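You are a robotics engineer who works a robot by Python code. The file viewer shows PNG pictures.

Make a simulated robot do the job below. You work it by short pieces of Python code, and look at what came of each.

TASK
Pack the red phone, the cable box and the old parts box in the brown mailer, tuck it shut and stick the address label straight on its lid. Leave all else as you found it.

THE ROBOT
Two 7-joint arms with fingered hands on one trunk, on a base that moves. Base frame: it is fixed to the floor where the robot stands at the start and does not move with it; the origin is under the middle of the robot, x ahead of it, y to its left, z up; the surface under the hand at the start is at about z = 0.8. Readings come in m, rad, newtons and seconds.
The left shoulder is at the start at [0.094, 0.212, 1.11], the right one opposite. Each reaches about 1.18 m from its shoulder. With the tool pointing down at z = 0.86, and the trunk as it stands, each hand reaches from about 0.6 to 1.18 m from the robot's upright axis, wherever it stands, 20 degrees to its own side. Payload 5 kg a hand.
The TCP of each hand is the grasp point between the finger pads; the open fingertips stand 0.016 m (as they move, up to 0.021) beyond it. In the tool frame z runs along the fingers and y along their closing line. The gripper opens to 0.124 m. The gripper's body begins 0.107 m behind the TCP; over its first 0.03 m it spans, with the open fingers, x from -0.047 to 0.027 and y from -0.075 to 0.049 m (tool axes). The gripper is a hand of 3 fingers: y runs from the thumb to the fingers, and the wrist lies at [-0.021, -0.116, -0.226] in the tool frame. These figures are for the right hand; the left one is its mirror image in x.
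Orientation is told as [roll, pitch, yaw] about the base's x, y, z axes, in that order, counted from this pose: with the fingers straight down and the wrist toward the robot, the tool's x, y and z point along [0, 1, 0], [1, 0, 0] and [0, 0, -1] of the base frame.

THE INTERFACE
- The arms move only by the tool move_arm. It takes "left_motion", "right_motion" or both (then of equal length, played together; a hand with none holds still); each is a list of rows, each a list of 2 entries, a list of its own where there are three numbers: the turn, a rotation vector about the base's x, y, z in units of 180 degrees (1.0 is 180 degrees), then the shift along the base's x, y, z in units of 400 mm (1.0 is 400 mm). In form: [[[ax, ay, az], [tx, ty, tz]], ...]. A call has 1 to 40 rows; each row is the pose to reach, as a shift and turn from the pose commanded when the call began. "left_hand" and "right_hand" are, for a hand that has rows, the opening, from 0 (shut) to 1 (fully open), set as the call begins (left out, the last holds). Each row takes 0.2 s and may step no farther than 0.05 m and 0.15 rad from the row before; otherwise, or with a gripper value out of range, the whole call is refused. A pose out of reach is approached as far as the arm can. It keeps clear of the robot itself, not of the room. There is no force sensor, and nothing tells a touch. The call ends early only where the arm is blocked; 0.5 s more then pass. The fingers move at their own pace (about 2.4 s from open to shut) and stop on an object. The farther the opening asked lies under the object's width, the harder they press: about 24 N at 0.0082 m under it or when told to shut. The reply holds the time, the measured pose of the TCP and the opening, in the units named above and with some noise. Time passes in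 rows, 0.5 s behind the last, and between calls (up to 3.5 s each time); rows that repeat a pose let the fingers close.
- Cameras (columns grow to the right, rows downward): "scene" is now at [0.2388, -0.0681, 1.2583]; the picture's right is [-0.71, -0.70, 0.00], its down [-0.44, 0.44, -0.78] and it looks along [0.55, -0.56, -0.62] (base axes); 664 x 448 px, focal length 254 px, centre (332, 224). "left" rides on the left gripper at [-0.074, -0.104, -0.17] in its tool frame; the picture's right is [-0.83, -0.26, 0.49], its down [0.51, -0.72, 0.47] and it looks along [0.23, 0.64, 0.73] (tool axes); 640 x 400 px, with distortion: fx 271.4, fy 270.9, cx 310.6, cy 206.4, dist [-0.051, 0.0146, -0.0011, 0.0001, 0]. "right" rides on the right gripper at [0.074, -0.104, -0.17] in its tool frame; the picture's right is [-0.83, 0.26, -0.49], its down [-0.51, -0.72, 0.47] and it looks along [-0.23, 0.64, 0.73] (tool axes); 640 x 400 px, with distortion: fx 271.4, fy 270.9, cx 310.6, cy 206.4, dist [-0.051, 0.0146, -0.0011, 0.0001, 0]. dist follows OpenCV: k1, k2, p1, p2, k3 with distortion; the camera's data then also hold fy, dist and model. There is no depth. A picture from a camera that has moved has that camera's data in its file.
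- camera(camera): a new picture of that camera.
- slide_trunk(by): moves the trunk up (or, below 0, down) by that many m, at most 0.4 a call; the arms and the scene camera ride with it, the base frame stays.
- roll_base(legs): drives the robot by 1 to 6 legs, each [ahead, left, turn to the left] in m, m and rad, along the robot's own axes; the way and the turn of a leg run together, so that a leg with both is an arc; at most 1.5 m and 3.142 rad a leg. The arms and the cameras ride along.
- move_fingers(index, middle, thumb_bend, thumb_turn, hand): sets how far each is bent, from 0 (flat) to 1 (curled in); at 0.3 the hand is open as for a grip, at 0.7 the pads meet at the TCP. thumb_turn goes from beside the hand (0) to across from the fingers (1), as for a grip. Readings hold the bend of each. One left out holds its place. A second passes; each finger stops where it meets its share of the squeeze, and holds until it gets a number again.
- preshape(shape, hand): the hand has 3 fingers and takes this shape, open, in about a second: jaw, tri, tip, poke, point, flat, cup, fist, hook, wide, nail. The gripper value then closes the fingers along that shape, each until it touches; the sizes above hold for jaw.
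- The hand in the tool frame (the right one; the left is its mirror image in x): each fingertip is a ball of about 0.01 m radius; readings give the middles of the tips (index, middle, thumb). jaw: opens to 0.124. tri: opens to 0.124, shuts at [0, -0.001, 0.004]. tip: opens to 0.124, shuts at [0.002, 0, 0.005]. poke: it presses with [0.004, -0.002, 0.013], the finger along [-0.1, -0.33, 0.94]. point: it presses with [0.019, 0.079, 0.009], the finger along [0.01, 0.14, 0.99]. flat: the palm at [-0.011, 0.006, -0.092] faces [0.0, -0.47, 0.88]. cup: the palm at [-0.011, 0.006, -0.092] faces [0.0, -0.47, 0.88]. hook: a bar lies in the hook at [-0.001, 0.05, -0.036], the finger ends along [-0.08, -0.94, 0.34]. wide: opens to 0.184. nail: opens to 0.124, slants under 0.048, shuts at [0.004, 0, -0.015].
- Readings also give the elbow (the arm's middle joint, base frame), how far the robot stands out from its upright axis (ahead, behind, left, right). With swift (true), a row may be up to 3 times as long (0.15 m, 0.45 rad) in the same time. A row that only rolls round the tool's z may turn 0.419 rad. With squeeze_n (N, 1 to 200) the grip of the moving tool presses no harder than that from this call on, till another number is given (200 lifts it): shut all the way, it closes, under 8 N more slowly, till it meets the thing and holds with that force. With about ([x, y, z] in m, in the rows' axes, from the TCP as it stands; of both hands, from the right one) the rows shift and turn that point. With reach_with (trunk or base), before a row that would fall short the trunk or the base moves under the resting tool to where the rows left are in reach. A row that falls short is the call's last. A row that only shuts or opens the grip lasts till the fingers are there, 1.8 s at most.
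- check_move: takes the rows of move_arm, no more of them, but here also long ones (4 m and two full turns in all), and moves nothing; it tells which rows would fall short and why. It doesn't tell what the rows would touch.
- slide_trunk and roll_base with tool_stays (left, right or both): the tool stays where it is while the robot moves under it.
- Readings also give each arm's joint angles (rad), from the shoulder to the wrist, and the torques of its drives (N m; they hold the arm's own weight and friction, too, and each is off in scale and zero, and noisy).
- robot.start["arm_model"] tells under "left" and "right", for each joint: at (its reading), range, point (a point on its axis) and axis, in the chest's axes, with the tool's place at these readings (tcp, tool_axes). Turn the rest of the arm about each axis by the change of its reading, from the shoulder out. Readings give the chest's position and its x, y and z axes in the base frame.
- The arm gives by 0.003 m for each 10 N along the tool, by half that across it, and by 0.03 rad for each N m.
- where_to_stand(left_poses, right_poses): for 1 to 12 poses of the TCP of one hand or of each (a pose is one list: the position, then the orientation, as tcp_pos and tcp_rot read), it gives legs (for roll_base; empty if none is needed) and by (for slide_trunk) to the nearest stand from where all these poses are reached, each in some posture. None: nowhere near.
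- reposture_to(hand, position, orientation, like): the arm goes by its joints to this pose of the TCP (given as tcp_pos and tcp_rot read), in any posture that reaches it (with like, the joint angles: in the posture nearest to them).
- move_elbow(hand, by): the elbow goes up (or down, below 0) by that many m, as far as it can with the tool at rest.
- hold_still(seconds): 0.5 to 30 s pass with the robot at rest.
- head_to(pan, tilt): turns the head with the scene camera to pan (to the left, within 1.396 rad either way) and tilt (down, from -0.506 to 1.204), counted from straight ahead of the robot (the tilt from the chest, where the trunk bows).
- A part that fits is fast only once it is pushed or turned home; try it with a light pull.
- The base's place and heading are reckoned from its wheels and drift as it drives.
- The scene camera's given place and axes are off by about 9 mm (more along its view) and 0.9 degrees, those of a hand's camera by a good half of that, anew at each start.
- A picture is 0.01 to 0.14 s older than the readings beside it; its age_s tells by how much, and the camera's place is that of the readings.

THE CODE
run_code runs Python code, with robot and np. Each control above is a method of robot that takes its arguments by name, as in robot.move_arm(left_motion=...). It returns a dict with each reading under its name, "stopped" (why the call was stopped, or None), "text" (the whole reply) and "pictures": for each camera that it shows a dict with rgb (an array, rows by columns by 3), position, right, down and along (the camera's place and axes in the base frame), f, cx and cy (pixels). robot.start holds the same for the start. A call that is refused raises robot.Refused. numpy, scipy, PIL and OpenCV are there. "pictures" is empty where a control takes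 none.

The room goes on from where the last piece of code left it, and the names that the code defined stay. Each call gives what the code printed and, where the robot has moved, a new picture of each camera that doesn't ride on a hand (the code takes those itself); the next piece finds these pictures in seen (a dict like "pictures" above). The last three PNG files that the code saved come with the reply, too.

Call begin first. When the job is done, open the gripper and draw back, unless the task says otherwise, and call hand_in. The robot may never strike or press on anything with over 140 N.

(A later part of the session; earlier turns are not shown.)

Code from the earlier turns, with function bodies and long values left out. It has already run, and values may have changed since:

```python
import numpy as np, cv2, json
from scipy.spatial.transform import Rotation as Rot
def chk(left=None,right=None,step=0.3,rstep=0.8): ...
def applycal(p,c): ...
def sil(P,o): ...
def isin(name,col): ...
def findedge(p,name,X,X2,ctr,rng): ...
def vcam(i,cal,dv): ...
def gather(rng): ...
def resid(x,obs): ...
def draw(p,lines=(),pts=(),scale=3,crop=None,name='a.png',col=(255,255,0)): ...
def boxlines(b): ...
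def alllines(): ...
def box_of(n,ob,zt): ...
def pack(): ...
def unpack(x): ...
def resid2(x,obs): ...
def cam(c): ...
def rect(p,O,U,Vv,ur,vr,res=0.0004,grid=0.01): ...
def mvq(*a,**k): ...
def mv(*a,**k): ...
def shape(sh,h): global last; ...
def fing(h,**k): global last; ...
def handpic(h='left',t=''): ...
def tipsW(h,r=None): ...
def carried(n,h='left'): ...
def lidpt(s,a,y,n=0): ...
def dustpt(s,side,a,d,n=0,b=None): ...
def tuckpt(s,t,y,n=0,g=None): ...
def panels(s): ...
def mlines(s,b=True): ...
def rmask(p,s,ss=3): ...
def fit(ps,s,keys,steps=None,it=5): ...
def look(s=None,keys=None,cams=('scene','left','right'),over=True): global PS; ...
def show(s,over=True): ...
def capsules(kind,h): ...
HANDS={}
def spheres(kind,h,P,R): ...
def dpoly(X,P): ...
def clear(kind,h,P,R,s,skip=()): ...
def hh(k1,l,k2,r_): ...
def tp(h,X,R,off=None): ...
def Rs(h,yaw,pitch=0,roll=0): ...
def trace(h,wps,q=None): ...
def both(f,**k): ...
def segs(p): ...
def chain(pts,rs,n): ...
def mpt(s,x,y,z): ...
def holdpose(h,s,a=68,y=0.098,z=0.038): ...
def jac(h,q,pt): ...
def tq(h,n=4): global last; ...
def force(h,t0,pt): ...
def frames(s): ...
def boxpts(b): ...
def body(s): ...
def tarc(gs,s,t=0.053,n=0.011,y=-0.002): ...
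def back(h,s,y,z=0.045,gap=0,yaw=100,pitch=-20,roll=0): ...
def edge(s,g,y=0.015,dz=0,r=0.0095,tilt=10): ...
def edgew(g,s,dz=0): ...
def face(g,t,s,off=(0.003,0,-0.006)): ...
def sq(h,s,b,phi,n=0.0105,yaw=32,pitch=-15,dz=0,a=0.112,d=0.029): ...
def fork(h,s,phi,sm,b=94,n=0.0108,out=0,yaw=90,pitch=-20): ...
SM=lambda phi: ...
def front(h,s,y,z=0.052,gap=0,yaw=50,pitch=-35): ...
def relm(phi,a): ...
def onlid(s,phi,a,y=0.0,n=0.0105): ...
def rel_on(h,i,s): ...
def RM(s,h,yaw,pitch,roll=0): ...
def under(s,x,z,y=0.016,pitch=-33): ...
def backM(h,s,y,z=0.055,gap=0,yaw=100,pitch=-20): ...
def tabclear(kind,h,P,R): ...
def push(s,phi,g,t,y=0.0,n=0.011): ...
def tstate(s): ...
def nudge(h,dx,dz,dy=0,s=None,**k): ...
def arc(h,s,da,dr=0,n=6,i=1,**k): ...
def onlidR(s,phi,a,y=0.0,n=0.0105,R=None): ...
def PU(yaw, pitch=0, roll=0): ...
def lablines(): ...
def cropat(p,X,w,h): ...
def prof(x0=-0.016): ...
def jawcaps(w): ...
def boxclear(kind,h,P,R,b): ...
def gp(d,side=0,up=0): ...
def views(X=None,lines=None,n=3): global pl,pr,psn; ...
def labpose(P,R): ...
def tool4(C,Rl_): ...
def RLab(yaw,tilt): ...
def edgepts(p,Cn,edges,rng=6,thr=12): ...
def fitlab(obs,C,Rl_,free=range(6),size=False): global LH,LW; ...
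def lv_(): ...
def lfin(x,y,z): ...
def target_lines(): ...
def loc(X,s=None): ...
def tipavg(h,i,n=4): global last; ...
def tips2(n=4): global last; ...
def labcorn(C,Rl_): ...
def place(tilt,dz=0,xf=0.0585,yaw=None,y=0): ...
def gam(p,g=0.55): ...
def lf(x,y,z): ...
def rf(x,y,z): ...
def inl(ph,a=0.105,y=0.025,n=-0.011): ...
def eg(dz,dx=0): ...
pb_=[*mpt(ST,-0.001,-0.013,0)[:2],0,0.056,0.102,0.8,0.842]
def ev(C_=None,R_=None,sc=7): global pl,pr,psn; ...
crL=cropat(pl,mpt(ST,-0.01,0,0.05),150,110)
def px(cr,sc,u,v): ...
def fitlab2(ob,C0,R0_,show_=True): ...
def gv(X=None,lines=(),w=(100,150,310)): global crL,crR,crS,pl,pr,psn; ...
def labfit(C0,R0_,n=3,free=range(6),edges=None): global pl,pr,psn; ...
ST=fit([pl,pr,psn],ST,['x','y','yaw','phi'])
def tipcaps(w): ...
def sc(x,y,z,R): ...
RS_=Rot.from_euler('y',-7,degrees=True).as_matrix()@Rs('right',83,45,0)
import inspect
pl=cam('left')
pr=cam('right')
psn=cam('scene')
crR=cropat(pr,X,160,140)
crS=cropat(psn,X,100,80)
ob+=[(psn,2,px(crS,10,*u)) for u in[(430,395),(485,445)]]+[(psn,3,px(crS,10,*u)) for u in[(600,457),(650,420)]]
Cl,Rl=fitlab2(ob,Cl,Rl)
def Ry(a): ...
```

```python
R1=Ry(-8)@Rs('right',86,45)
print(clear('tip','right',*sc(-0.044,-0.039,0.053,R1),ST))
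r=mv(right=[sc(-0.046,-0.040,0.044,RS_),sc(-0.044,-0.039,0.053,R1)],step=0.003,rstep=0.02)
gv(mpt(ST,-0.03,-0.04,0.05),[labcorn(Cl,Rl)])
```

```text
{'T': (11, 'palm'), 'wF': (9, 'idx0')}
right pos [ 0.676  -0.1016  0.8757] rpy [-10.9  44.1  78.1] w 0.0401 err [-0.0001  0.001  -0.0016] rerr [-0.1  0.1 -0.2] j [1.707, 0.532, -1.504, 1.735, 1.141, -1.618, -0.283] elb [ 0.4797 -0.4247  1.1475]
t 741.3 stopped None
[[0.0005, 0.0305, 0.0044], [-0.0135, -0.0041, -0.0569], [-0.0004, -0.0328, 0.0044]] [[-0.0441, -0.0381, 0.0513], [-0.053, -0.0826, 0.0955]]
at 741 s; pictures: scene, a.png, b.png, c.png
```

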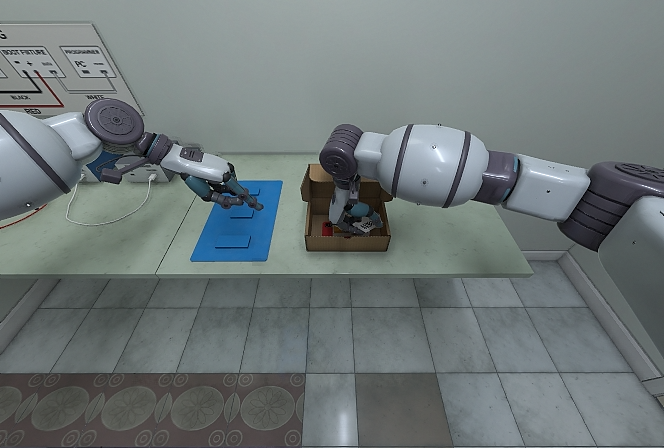

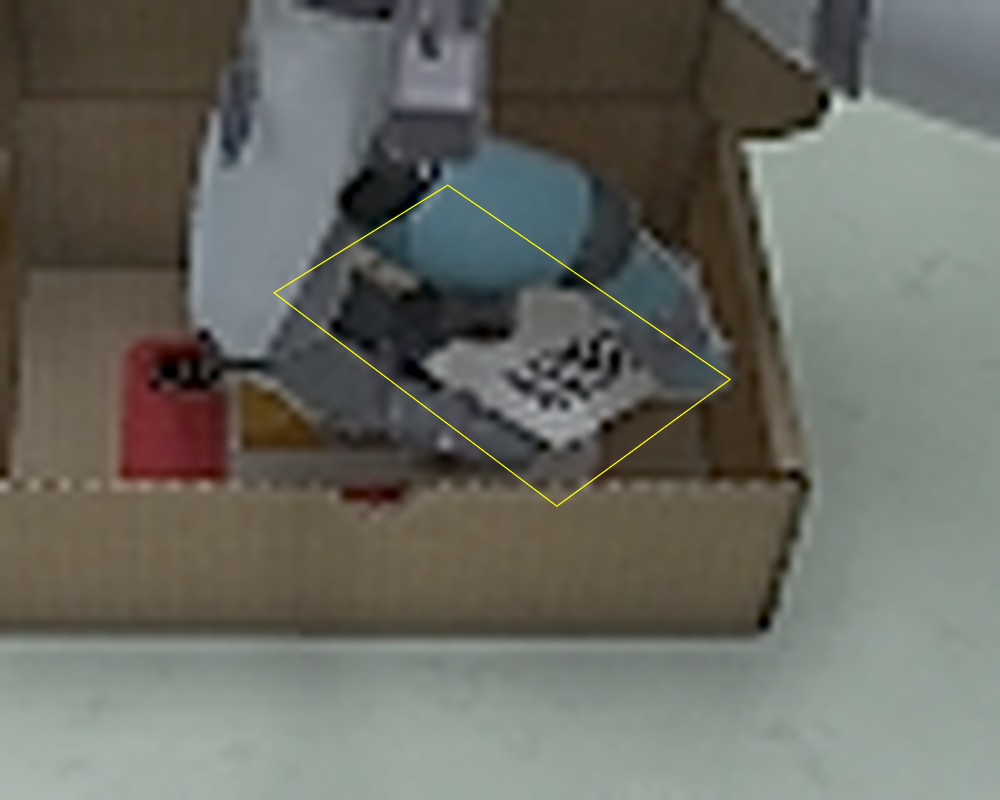

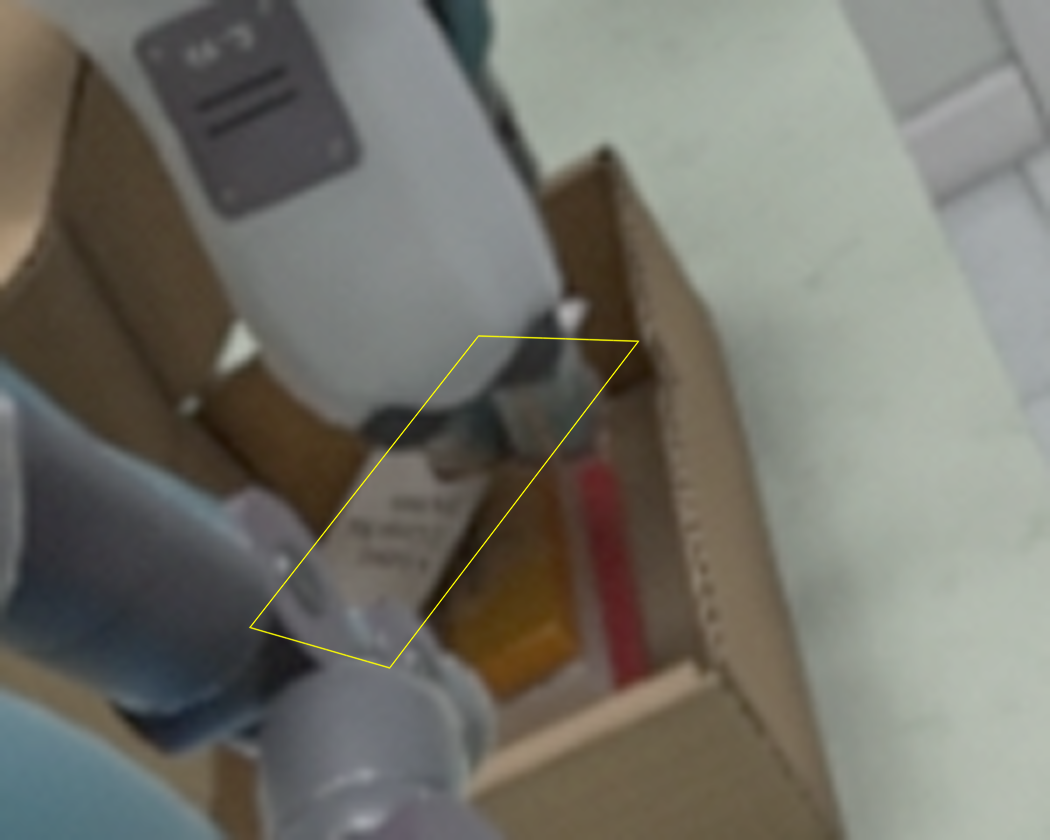

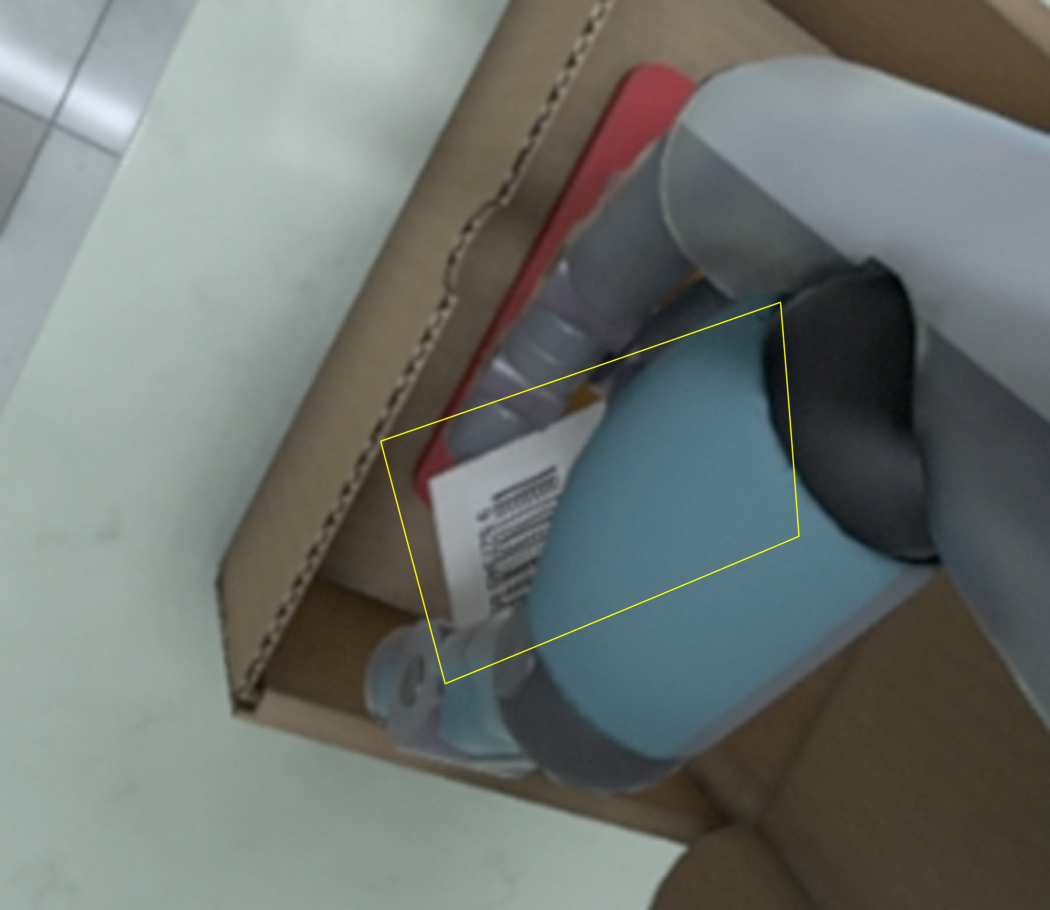

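```python
ob=[(pr,(3,),px(crR,3.5,429,480))]+[(pr,2,px(crR,3.5,*u)) for u in[(480,456),(545,428),(598,402)]]+[(pr,3,px(crR,3.5,*u)) for u in [(442,560),(453,620)]]
ob+=[(pl,(3,),px(crL,7,590,300))]+[(pl,2,px(crL,7,*u)) for u in[(487,485),(420,605)]]+[(pl,0,px(crL,7,*u)) for u in [(365,457),(328,530)]]
ob+=[(psn,(3,),px(crS,10,558,448))]+[(psn,2,px(crS,10,*u)) for u in[(425,368),(485,403)]]+[(psn,3,px(crS,10,*u)) for u in[(600,422),(645,398)]]
Cl,Rl=fitlab2(ob,Cl,Rl)
print('tip in label',(tipsW('right')[0]-Cl)@Rl)
R2=Ry(-10)@Rs('right',91,45)
print(clear('tip','right',*sc(-0.033,-0.041,0.054,R2),ST))
r=mv(right=sc(-0.033,-0.041,0.054,R2),step=0.003,rstep=0.02)
gv(mpt(ST,-0.03,-0.04,0.05),[labcorn(Cl,Rl)])
```

```text
res [-0.4 -0.1 -0.  -0.5 -0.  -0.1 -0.2 -1.2  0.5  0.3 -0.1  0.1 -0.2  0.3 -0.5  0.   0.2  0.1  0.3]
[ 0.0072 -0.0427  0.0491] [42.2 13.3  8.6]
corners [[-0.0108, -0.1094, 0.0568], [0.0735, -0.0342, 0.0302], [0.0251, 0.024, 0.0413], [-0.0592, -0.0512, 0.0679]]
tip in label [-0.0348  0.0363 -0.0114]
{'T': (11, 'palm'), 'wF': (12, 'idx0')}
right pos [ 0.6883 -0.1036  0.8778] rpy [-14.2  44.1  80.8] w 0.0401 err [ 0.0004  0.0008 -0.0006] rerr [ 0.2 -0.1 -0.2] j [1.716, 0.539, -1.518, 1.749, 1.101, -1.588, -0.354] elb [ 0.4802 -0.4292  1.1486]
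t 742.7 stopped None
[[0.0005, 0.0305, 0.0044], [-0.0135, -0.0041, -0.0569], [-0.0004, -0.0328, 0.0044]] [[-0.0324, -0.0401, 0.0534], [-0.0392, -0.0849, 0.0976]]
at 743 s; pictures: scene, a.png, b.png, c.png
```

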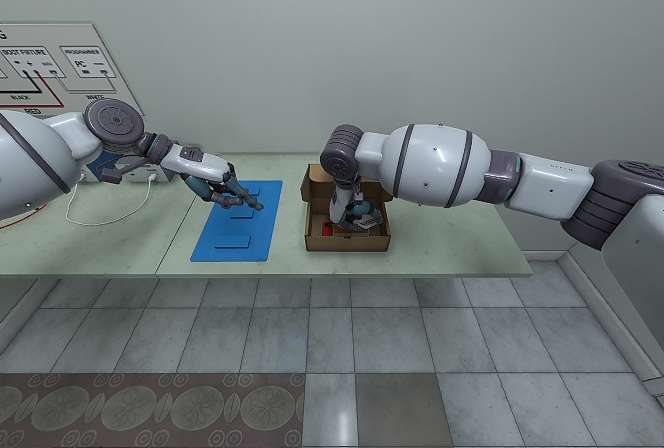

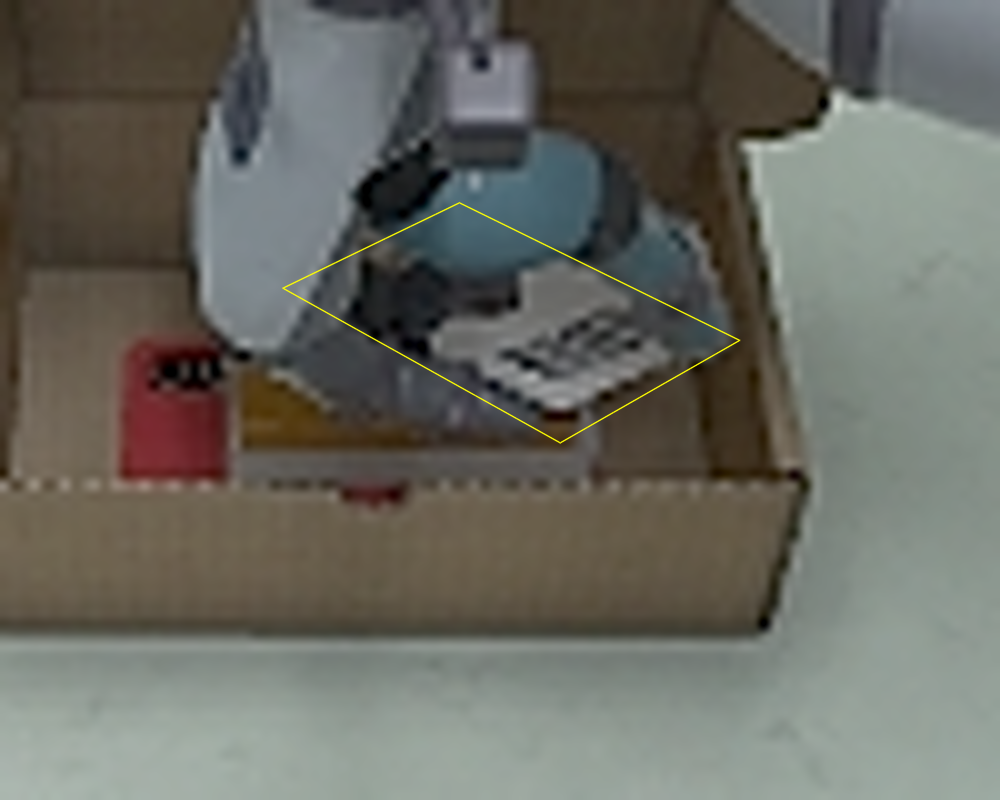

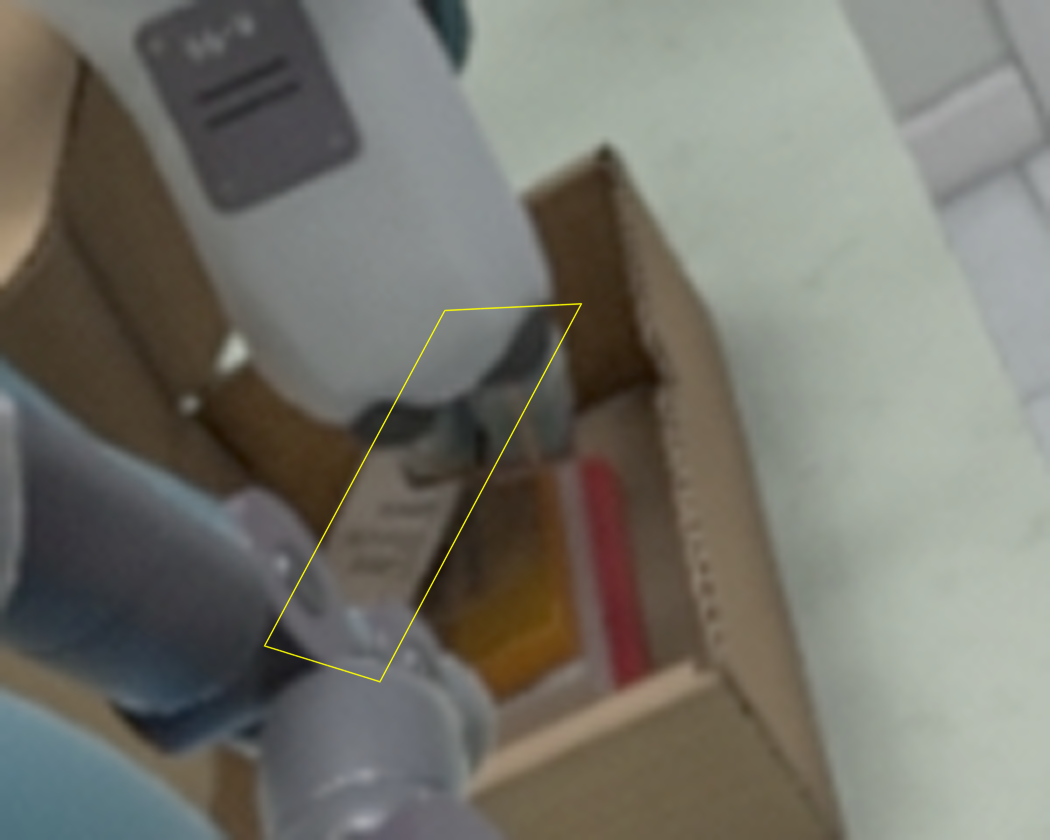

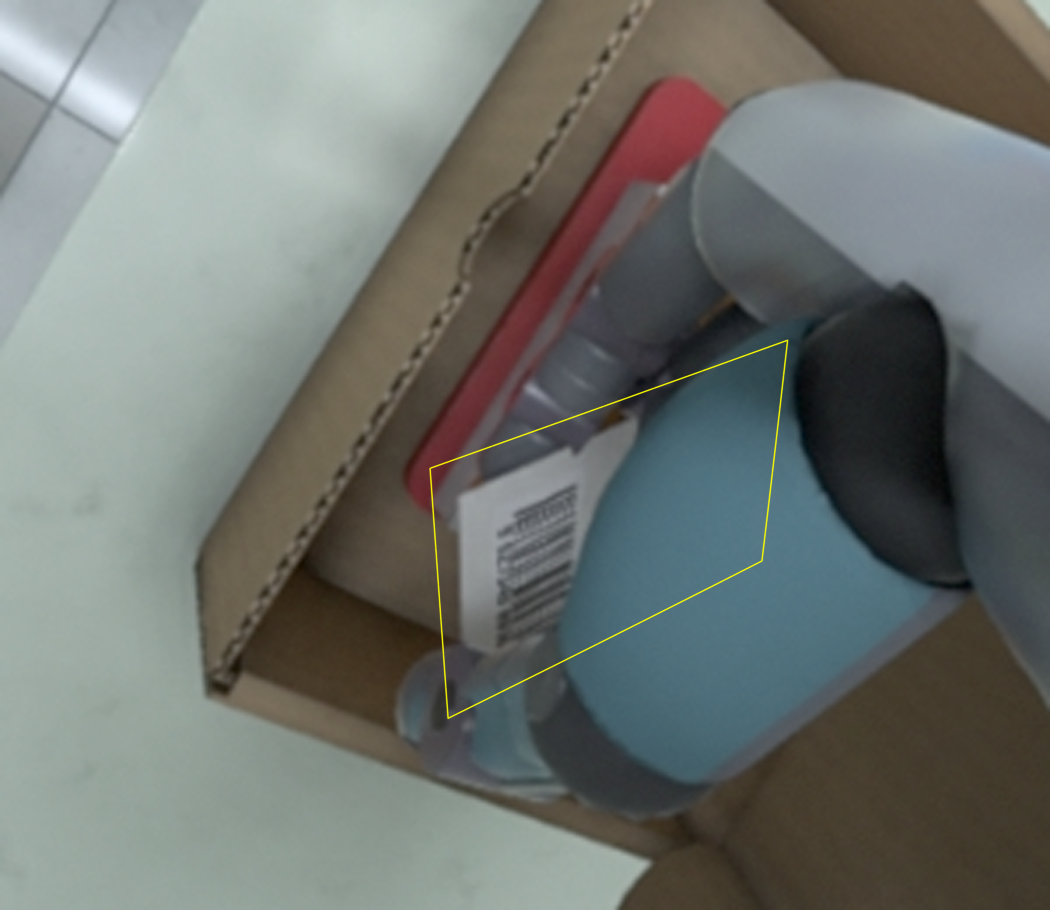

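```python
ob=[(pr,(3,),px(crR,3.5,459,494))]+[(pr,2,px(crR,3.5,*u)) for u in[(510,473),(565,448),(630,420)]]+[(pr,3,px(crR,3.5,*u)) for u in [(460,570),(462,635)]]
ob+=[(pl,2,px(crL,7,*u)) for u in[(462,490),(408,602)]]+[(pl,0,px(crL,7,*u)) for u in [(370,455),(328,535)]]
ob+=[(psn,(3,),px(crS,10,555,412))]+[(psn,2,px(crS,10,*u)) for u in[(435,352),(495,384)]]+[(psn,3,px(crS,10,*u)) for u in[(610,386),(665,360)]]
Cl,Rl=fitlab2(ob,Cl,Rl)
print('tip in label',(tipsW('right')[0]-Cl)@Rl,'normal',Rl[:,2])
gv(mpt(ST,-0.03,-0.04,0.05),[labcorn(Cl,Rl)])
```

```text
res [ 0.1 -0.1 -0.3  0.  -0.   0.2 -0.   0.1 -0.1 -0.3  0.2  0.8 -0.   0.1  0.4 -0.3 -0.3]
[ 0.0123 -0.0431  0.0482] [43.5 16.1 13.4]
corners [[-0.0049, -0.11, 0.0558], [0.0766, -0.034, 0.0236], [0.0295, 0.0238, 0.0407], [-0.0521, -0.0522, 0.0728]]
tip in label [-0.0309  0.031  -0.011 ] normal [0.3552 0.0176 0.9346]
[[0.0005, 0.0305, 0.0044], [-0.0135, -0.0041, -0.0569], [-0.0004, -0.0328, 0.0044]] [[-0.0324, -0.0401, 0.0534], [-0.0392, -0.0849, 0.0976]]
at 743 s; pictures: a.png, b.png, c.png
```

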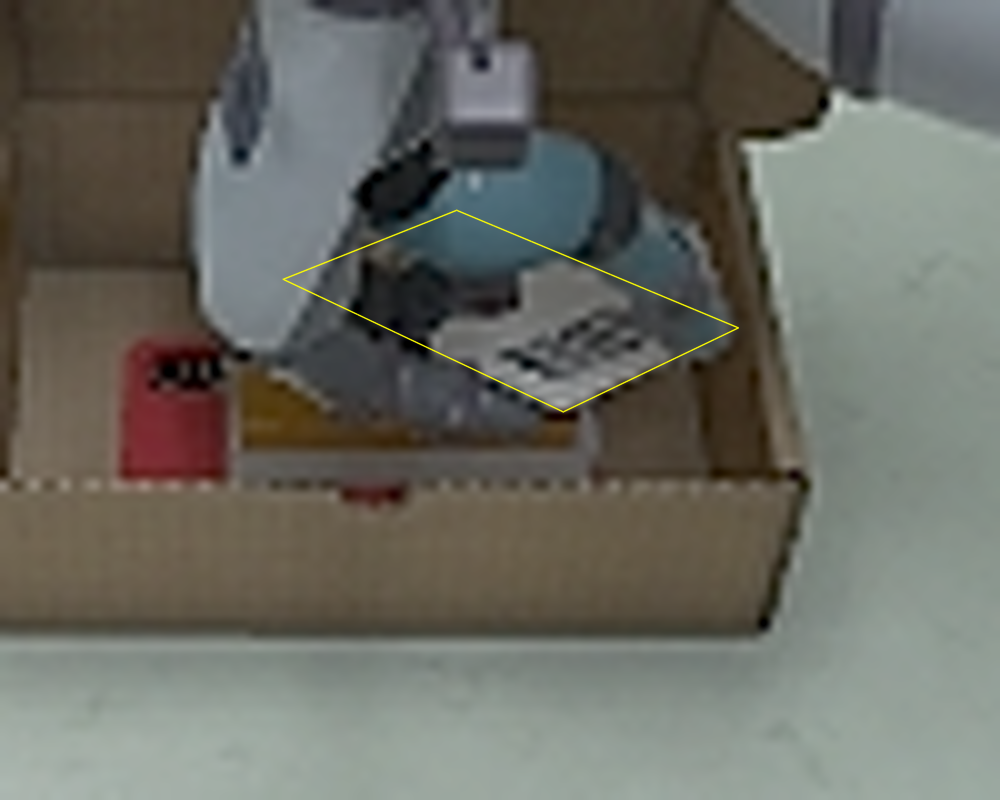

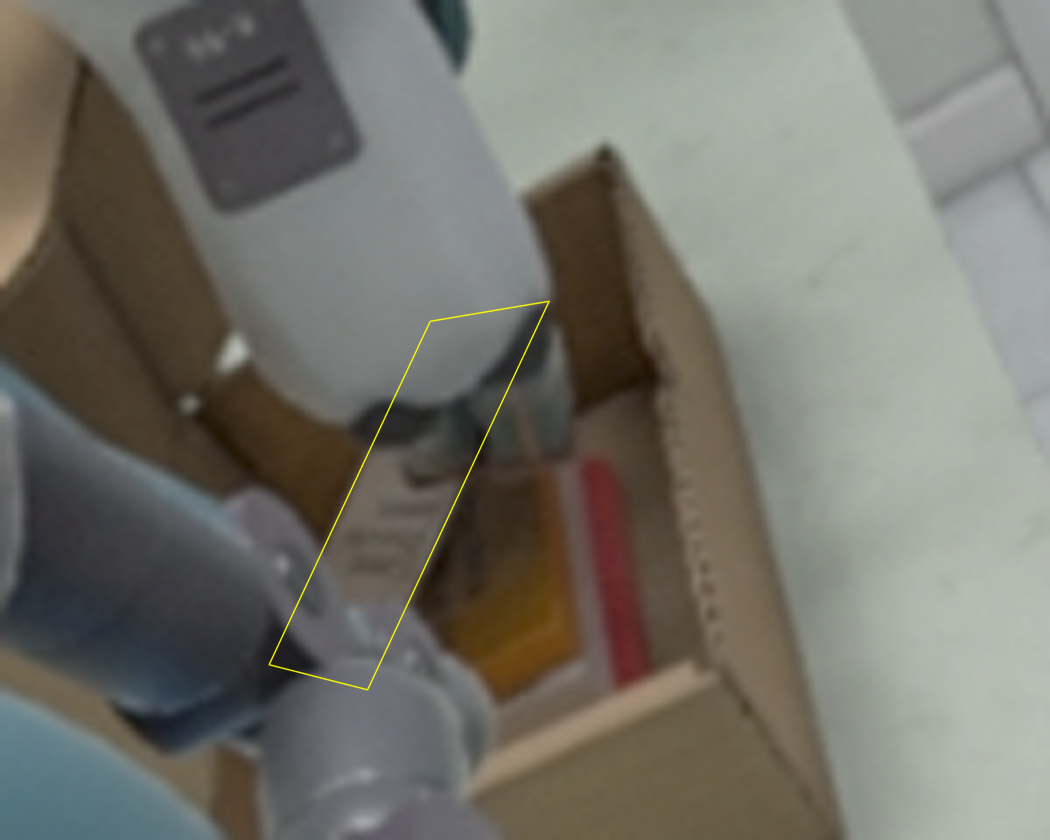

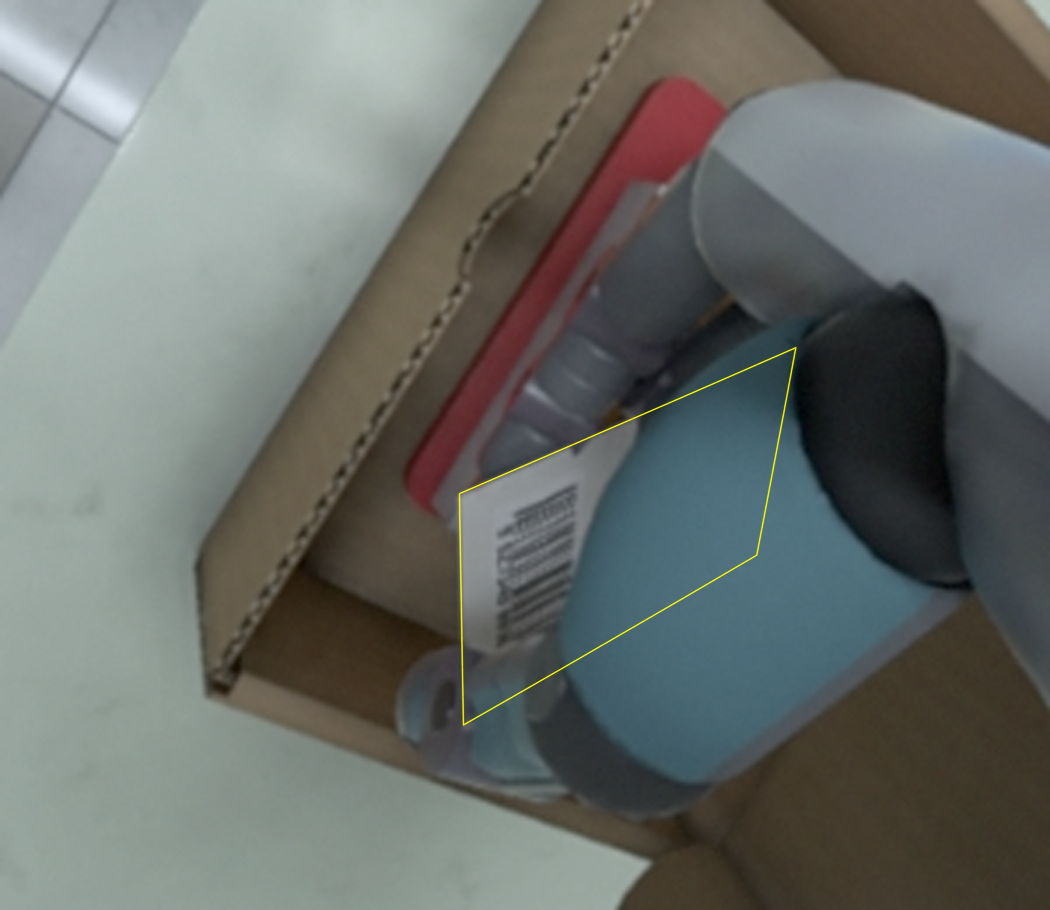

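```python
def tipcaps(w):
    f=w/0.041
    def ch(pts,rs,n): return [(pts[i],pts[i+1],rs[i],n+str(i)) for i in range(len(pts)-1)]
    yt=0.01+w/2
    C_=ch([(0.019,0.039,-0.097),(0.009,0.040+0.0075*f,-0.042),(0.003,yt+0.011-0.0035*f,-0.011-0.001*f),(0.0,yt,0.005)],[0.012,0.0105,0.0098],'idx')
    C_+=ch([(-0.013,0.04,-0.095),(-0.014,0.040,-0.038),(-0.014,0.006,-0.040),(-0.013,-0.004,-0.06)],[0.012,0.011,0.01],'mid')
    C_+=ch([(0,-0.035,-0.115),(0,-0.036-0.014*f,-0.061),(0,-yt-0.009,-0.022),(0,-yt,0.003)],[0.019,0.013,0.011],'th')
    return C_
path=[((-0.031,-0.041,0.057),Ry(-8)@Rs('right',105,46)),((-0.029,-0.042,0.060),Ry(-4)@Rs('right',120,47)),((-0.027,-0.043,0.063),Rs('right',135,48)),((-0.026,-0.044,0.064),Rs('right',145,48))]
for P,R in path:
    Pp,_=sc(*P,R); print(P,clear('tip','right',Pp,R,ST),'c',(-R[:,1]).round(2))
chk(right=[sc(*P,R) for P,R in path])
trace('right',[sc(*P,R) for P,R in path])
```

```text
(-0.031, -0.041, 0.057) {'T': (18, 'palm'), 'wF': (1, 'idx0')} c [ 0.08 -0.67  0.74]
(-0.029, -0.042, 0.06) {'T': (23, 'palm'), 'wF': (-9, 'idx0')} c [ 0.29 -0.59  0.75]
(-0.027, -0.043, 0.063) {'wF': (-12, 'idx0')} c [ 0.47 -0.47  0.74]
(-0.026, -0.044, 0.064) {'T': (24, 'th0'), 'wF': (-12, 'idx1')} c [ 0.55 -0.38  0.74]
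every row is in reach
right fingertips at the last pose, as now bent (base frame): [[0.423, -0.842, 0.863], [0.419, -0.815, 0.931], [0.451, -0.872, 0.911]]
right [ 1.74  0.53 -1.56  1.76  1.11 -1.58 -0.58] marg 0.42 0.0 0.0
right [ 1.77  0.53 -1.59  1.75  1.15 -1.57 -0.84] marg 0.43 0.0 0.0
right [ 1.79  0.53 -1.6   1.76  1.19 -1.55 -1.1 ] marg 0.45 0.0 0.0
right [ 1.8   0.56 -1.62  1.8   1.19 -1.52 -1.26] marg 0.49 0.0 0.0
at 743 s; pictures: scene
```

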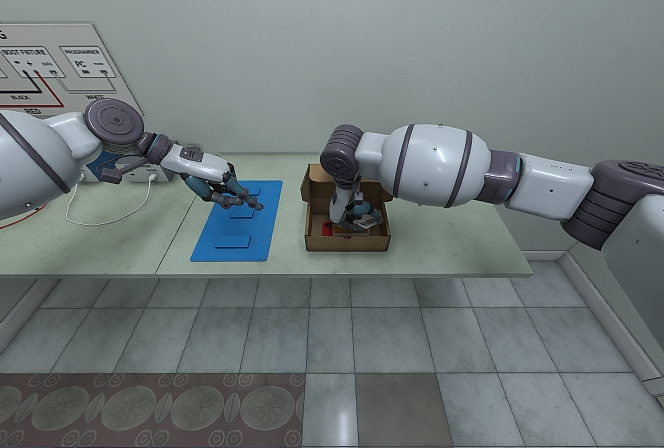

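```python
HANDS['tip']=tipcaps(0.041)
print(HANDS['tip'][:3])
for P,R in [((-0.033,-0.041,0.054),R2),((-0.030,-0.042,0.058),Ry(-7)@Rs('right',103,44)),((-0.026,-0.043,0.062),Ry(-3)@Rs('right',115,43)),((-0.023,-0.044,0.065),Rs('right',127,42)),((-0.021,-0.045,0.067),Rs('right',138,42)),((-0.021,-0.045,0.067),Rs('right',138,47)),((-0.021,-0.045,0.072),Rs('right',145,45))]:
    Pp,_=sc(*P,R); d=np.array([0.026-P[0],P[2]-0.041]); tl=np.arctan2(d[1],d[0])+np.arcsin(0.011/np.linalg.norm(d)); n=np.array([np.sin(tl),0,np.cos(tl)])
    print(P,clear('tip','right',Pp,R,ST),'tilt',np.degrees(tl).round(),'mis',np.degrees(np.arccos(n@-R[:,1])).round(),'PIP',loc(Pp+R@np.array([0.009,0.0475,-0.042])))
```

```text
[((0.019, 0.039, -0.097), (0.009, 0.0475, -0.042), 0.012, 'idx0'), ((0.009, 0.0475, -0.042), (0.003, 0.03799999999999999, -0.012), 0.0105, 'idx1'), ((0.003, 0.03799999999999999, -0.012), (0.0, 0.0305, 0.005), 0.0098, 'idx2')]
(-0.033, -0.041, 0.054) {'T': (11, 'palm'), 'wF': (14, 'idx0')} tilt 23.0 mis 53.0 PIP [-0.0454  0.0038  0.0729]
(-0.03, -0.042, 0.058) {'T': (11, 'palm'), 'wF': (11, 'idx0')} tilt 28.0 mis 48.0 PIP [-0.0504 -0.0004  0.0772]
(-0.026, -0.043, 0.062) {'T': (7, 'palm'), 'wF': (11, 'idx0')} tilt 33.0 mis 43.0 PIP [-0.0532 -0.0064  0.0829]
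(-0.023, -0.044, 0.065) {'T': (7, 'palm'), 'wF': (12, 'idx0')} tilt 38.0 mis 37.0 PIP [-0.0558 -0.014   0.0881]
(-0.021, -0.045, 0.067) {'T': (15, 'palm'), 'wF': (11, 'idx0')} tilt 41.0 mis 30.0 PIP [-0.059  -0.0218  0.0901]
(-0.021, -0.045, 0.067) {'T': (21, 'th0'), 'wF': (7, 'idx0')} tilt 41.0 mis 28.0 PIP [-0.0603 -0.0205  0.0862]
(-0.021, -0.045, 0.072) {'T': (15, 'th0'), 'wF': (11, 'idx0')} tilt 45.0 mis 24.0 PIP [-0.0624 -0.0259  0.0928]
at 743 s; pictures: none, as the robot has not moved
```

```python
r=mv(right=[sc(-0.030,-0.042,0.057,Ry(-7)@Rs('right',103,45)),sc(-0.026,-0.043,0.060,Ry(-3.5)@Rs('right',115,44))],step=0.003,rstep=0.04)
gv(mpt(ST,-0.02,-0.04,0.06),[labcorn(Cl,Rl)])
```

```text
right pos [ 0.7053 -0.1065  0.8848] rpy [ -4.8  45.4 111.7] w 0.0401 err [-0.     -0.0017 -0.    ] rerr [ 0.  -0.2  0.1] j [1.759, 0.538, -1.55, 1.721, 1.203, -1.559, -0.806] elb [ 0.4857 -0.4273  1.1634]
t 745.6 stopped None
[[0.0005, 0.0305, 0.0044], [-0.0135, -0.0041, -0.0569], [-0.0004, -0.0328, 0.0044]] [[-0.026, -0.0447, 0.06], [-0.009, -0.0857, 0.1051]]
at 746 s; pictures: scene, a.png, b.png, c.png
```

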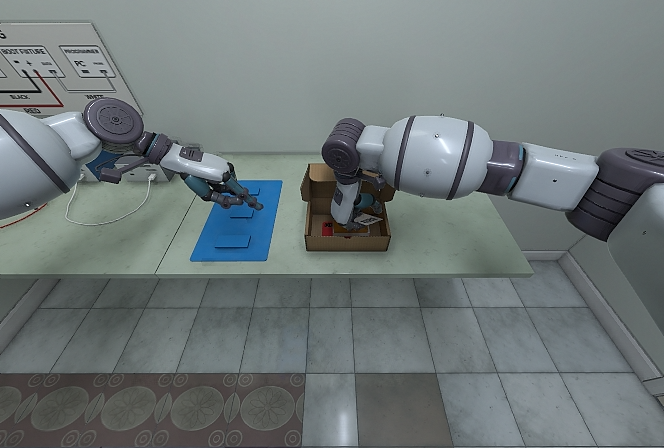

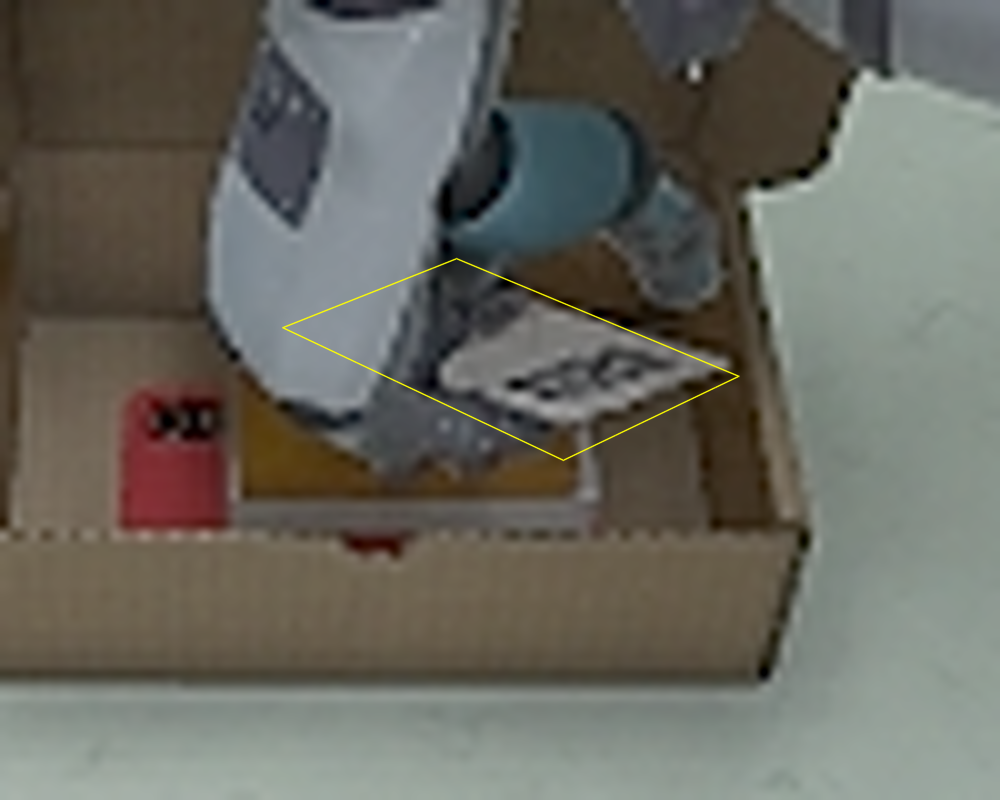

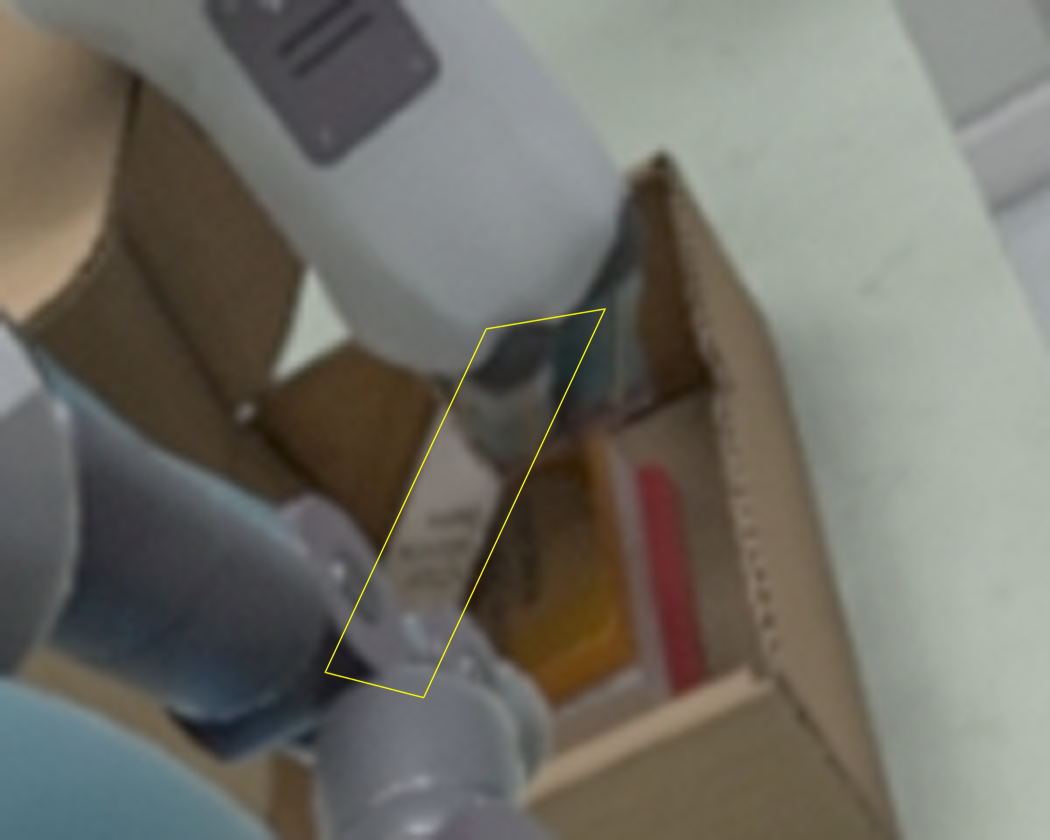

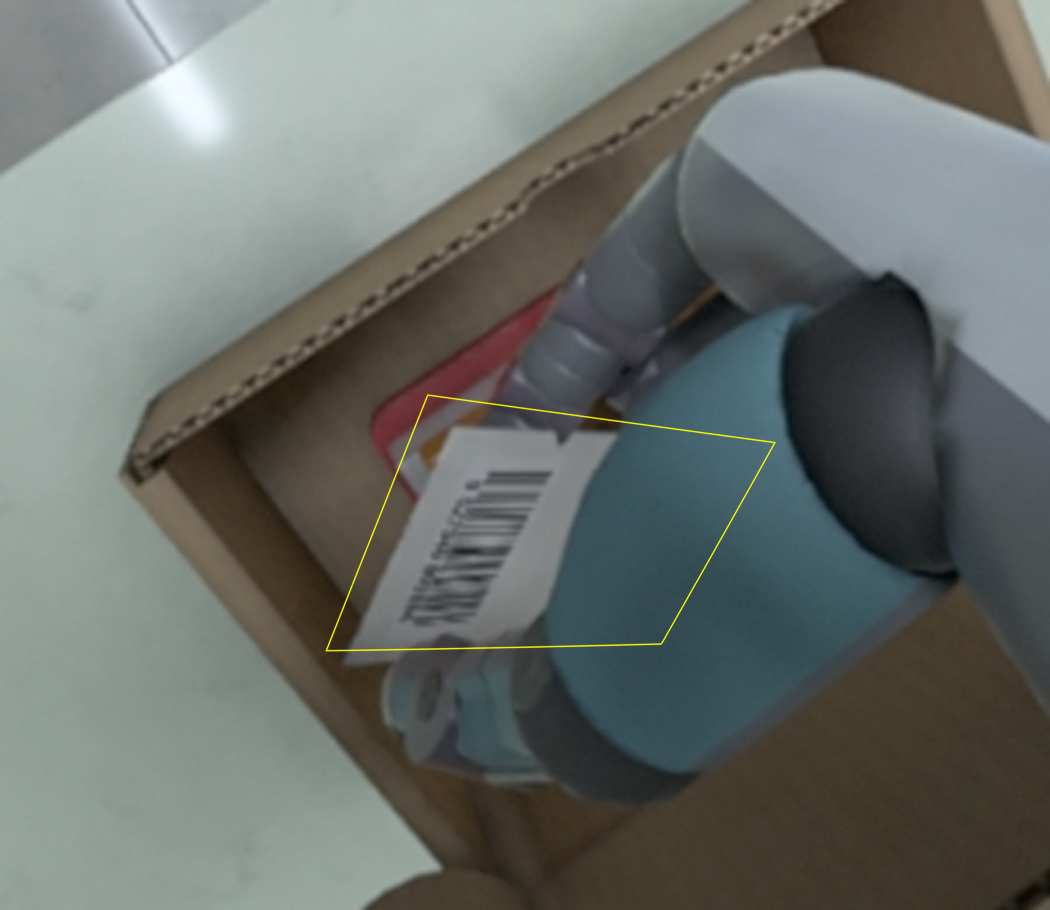

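```python
ob=[(pr,(3,),px(crR,3.5,450,427)),(pr,(0,),px(crR,3.5,342,665))]+[(pr,2,px(crR,3.5,*u)) for u in[(530,430),(610,434)]]+[(pr,3,px(crR,3.5,*u)) for u in [(405,527),(360,625)]]
ob+=[(pl,2,px(crL,7,*u)) for u in[(500,490),(458,603)]]+[(pl,0,px(crL,7,*u)) for u in [(440,410),(385,550)]]
ob+=[(psn,(3,),px(crS,10,558,424)),(psn,(0,),px(crS,10,738,362))]+[(psn,2,px(crS,10,*u)) for u in[(445,383),(500,404)]]+[(psn,0,px(crS,10,*u)) for u in[(560,305),(660,335)]]
Cl,Rl=fitlab2(ob,Cl,Rl)
print('tip in label',(tipsW('right')[0]-Cl)@Rl,'normal',Rl[:,2])
gv(mpt(ST,-0.02,-0.04,0.06),[labcorn(Cl,Rl)])
```

```text
res [ 0.1 -0.3 -0.   0.2  0.1  0.2 -0.1  0.1  0.1  0.2  0.1  0.4  0.5  0.2 -0.4 -0.2 -0.1  0.1  0.   0.2]
[ 0.0157 -0.0417  0.049 ] [45.7 19.9 18.3]
corners [[0.0003, -0.1089, 0.0575], [0.077, -0.0314, 0.018], [0.0312, 0.0255, 0.0406], [-0.0456, -0.0519, 0.0801]]
tip in label [-0.0333  0.026  -0.0091] normal [0.4506 0.0122 0.8926]
[[0.0005, 0.0305, 0.0044], [-0.0135, -0.0041, -0.0569], [-0.0004, -0.0328, 0.0044]] [[-0.026, -0.0447, 0.06], [-0.009, -0.0857, 0.1051]]
at 746 s; pictures: a.png, b.png, c.png
```

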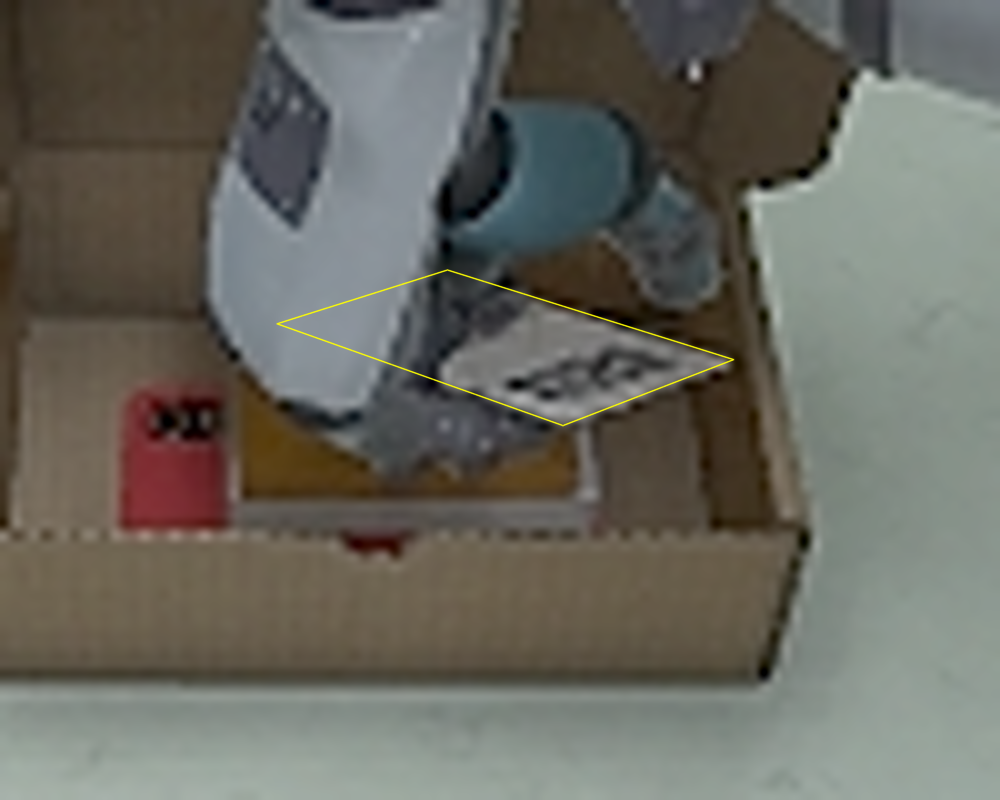

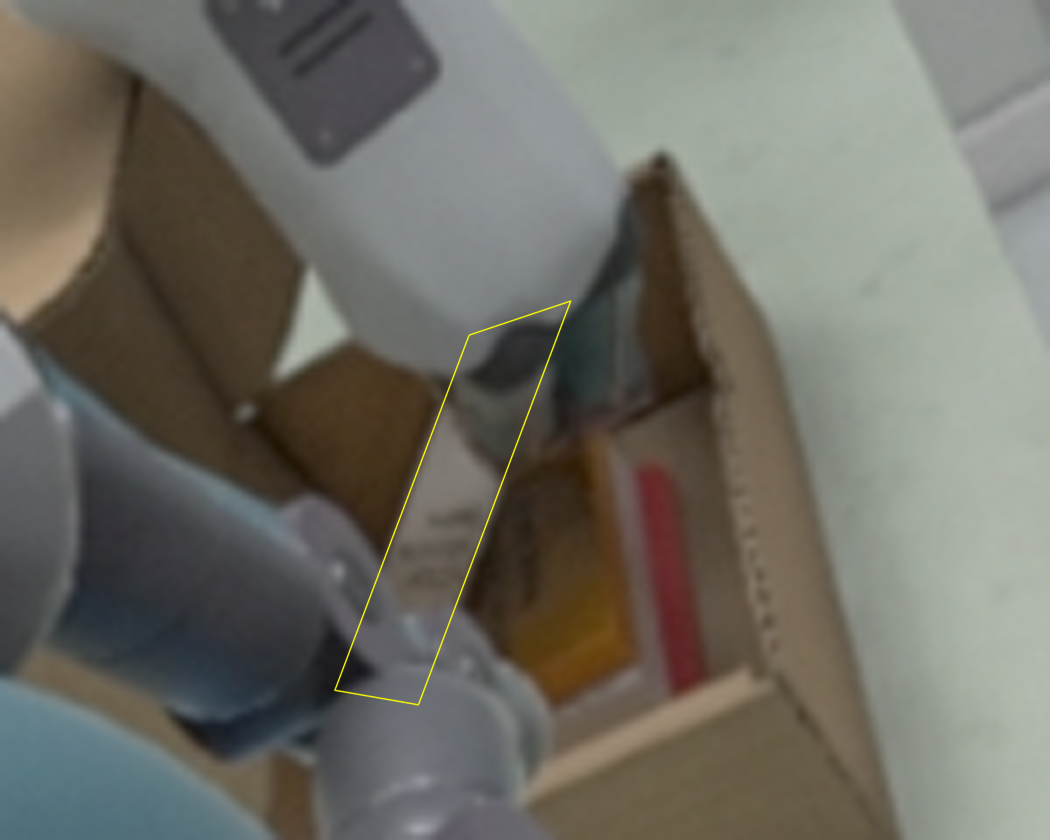

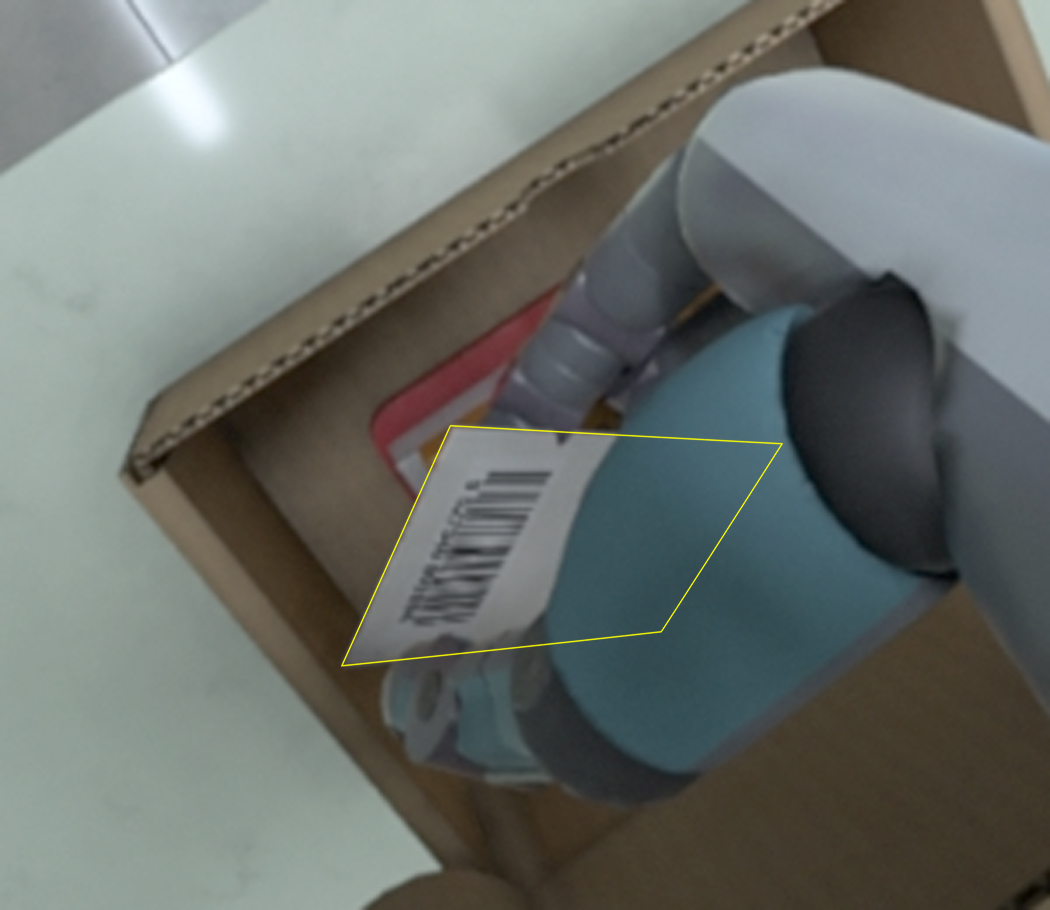

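```python
wps=[sc(-0.025,-0.043,0.062,Rs('right',128,45)),sc(-0.024,-0.043,0.064,Rs('right',142,45))]
for w in wps: print(clear('tip','right',*w,ST))
r=mv(right=wps,step=0.003,rstep=0.04)
gv(mpt(ST,-0.01,-0.04,0.06),[labcorn(Cl,Rl)])
```

```text
{'T': (14, 'palm'), 'wF': (6, 'idx0')}
{'T': (23, 'th0'), 'wF': (3, 'idx0')}
right pos [ 0.7162 -0.0984  0.889 ] rpy [ -0.3  45.  141.8] w 0.0401 err [0.001  0.0005 0.0003] rerr [ 0.1 -0.2  0. ] j [1.787, 0.557, -1.588, 1.758, 1.236, -1.518, -1.25] elb [ 0.4846 -0.4349  1.1793]
t 748.6 stopped None
[[0.0005, 0.0305, 0.0044], [-0.0135, -0.0041, -0.0569], [-0.0004, -0.0328, 0.0044]] [[-0.0229, -0.0425, 0.0643], [0.0125, -0.0697, 0.1091]]
at 749 s; pictures: scene, a.png, b.png, c.png
```

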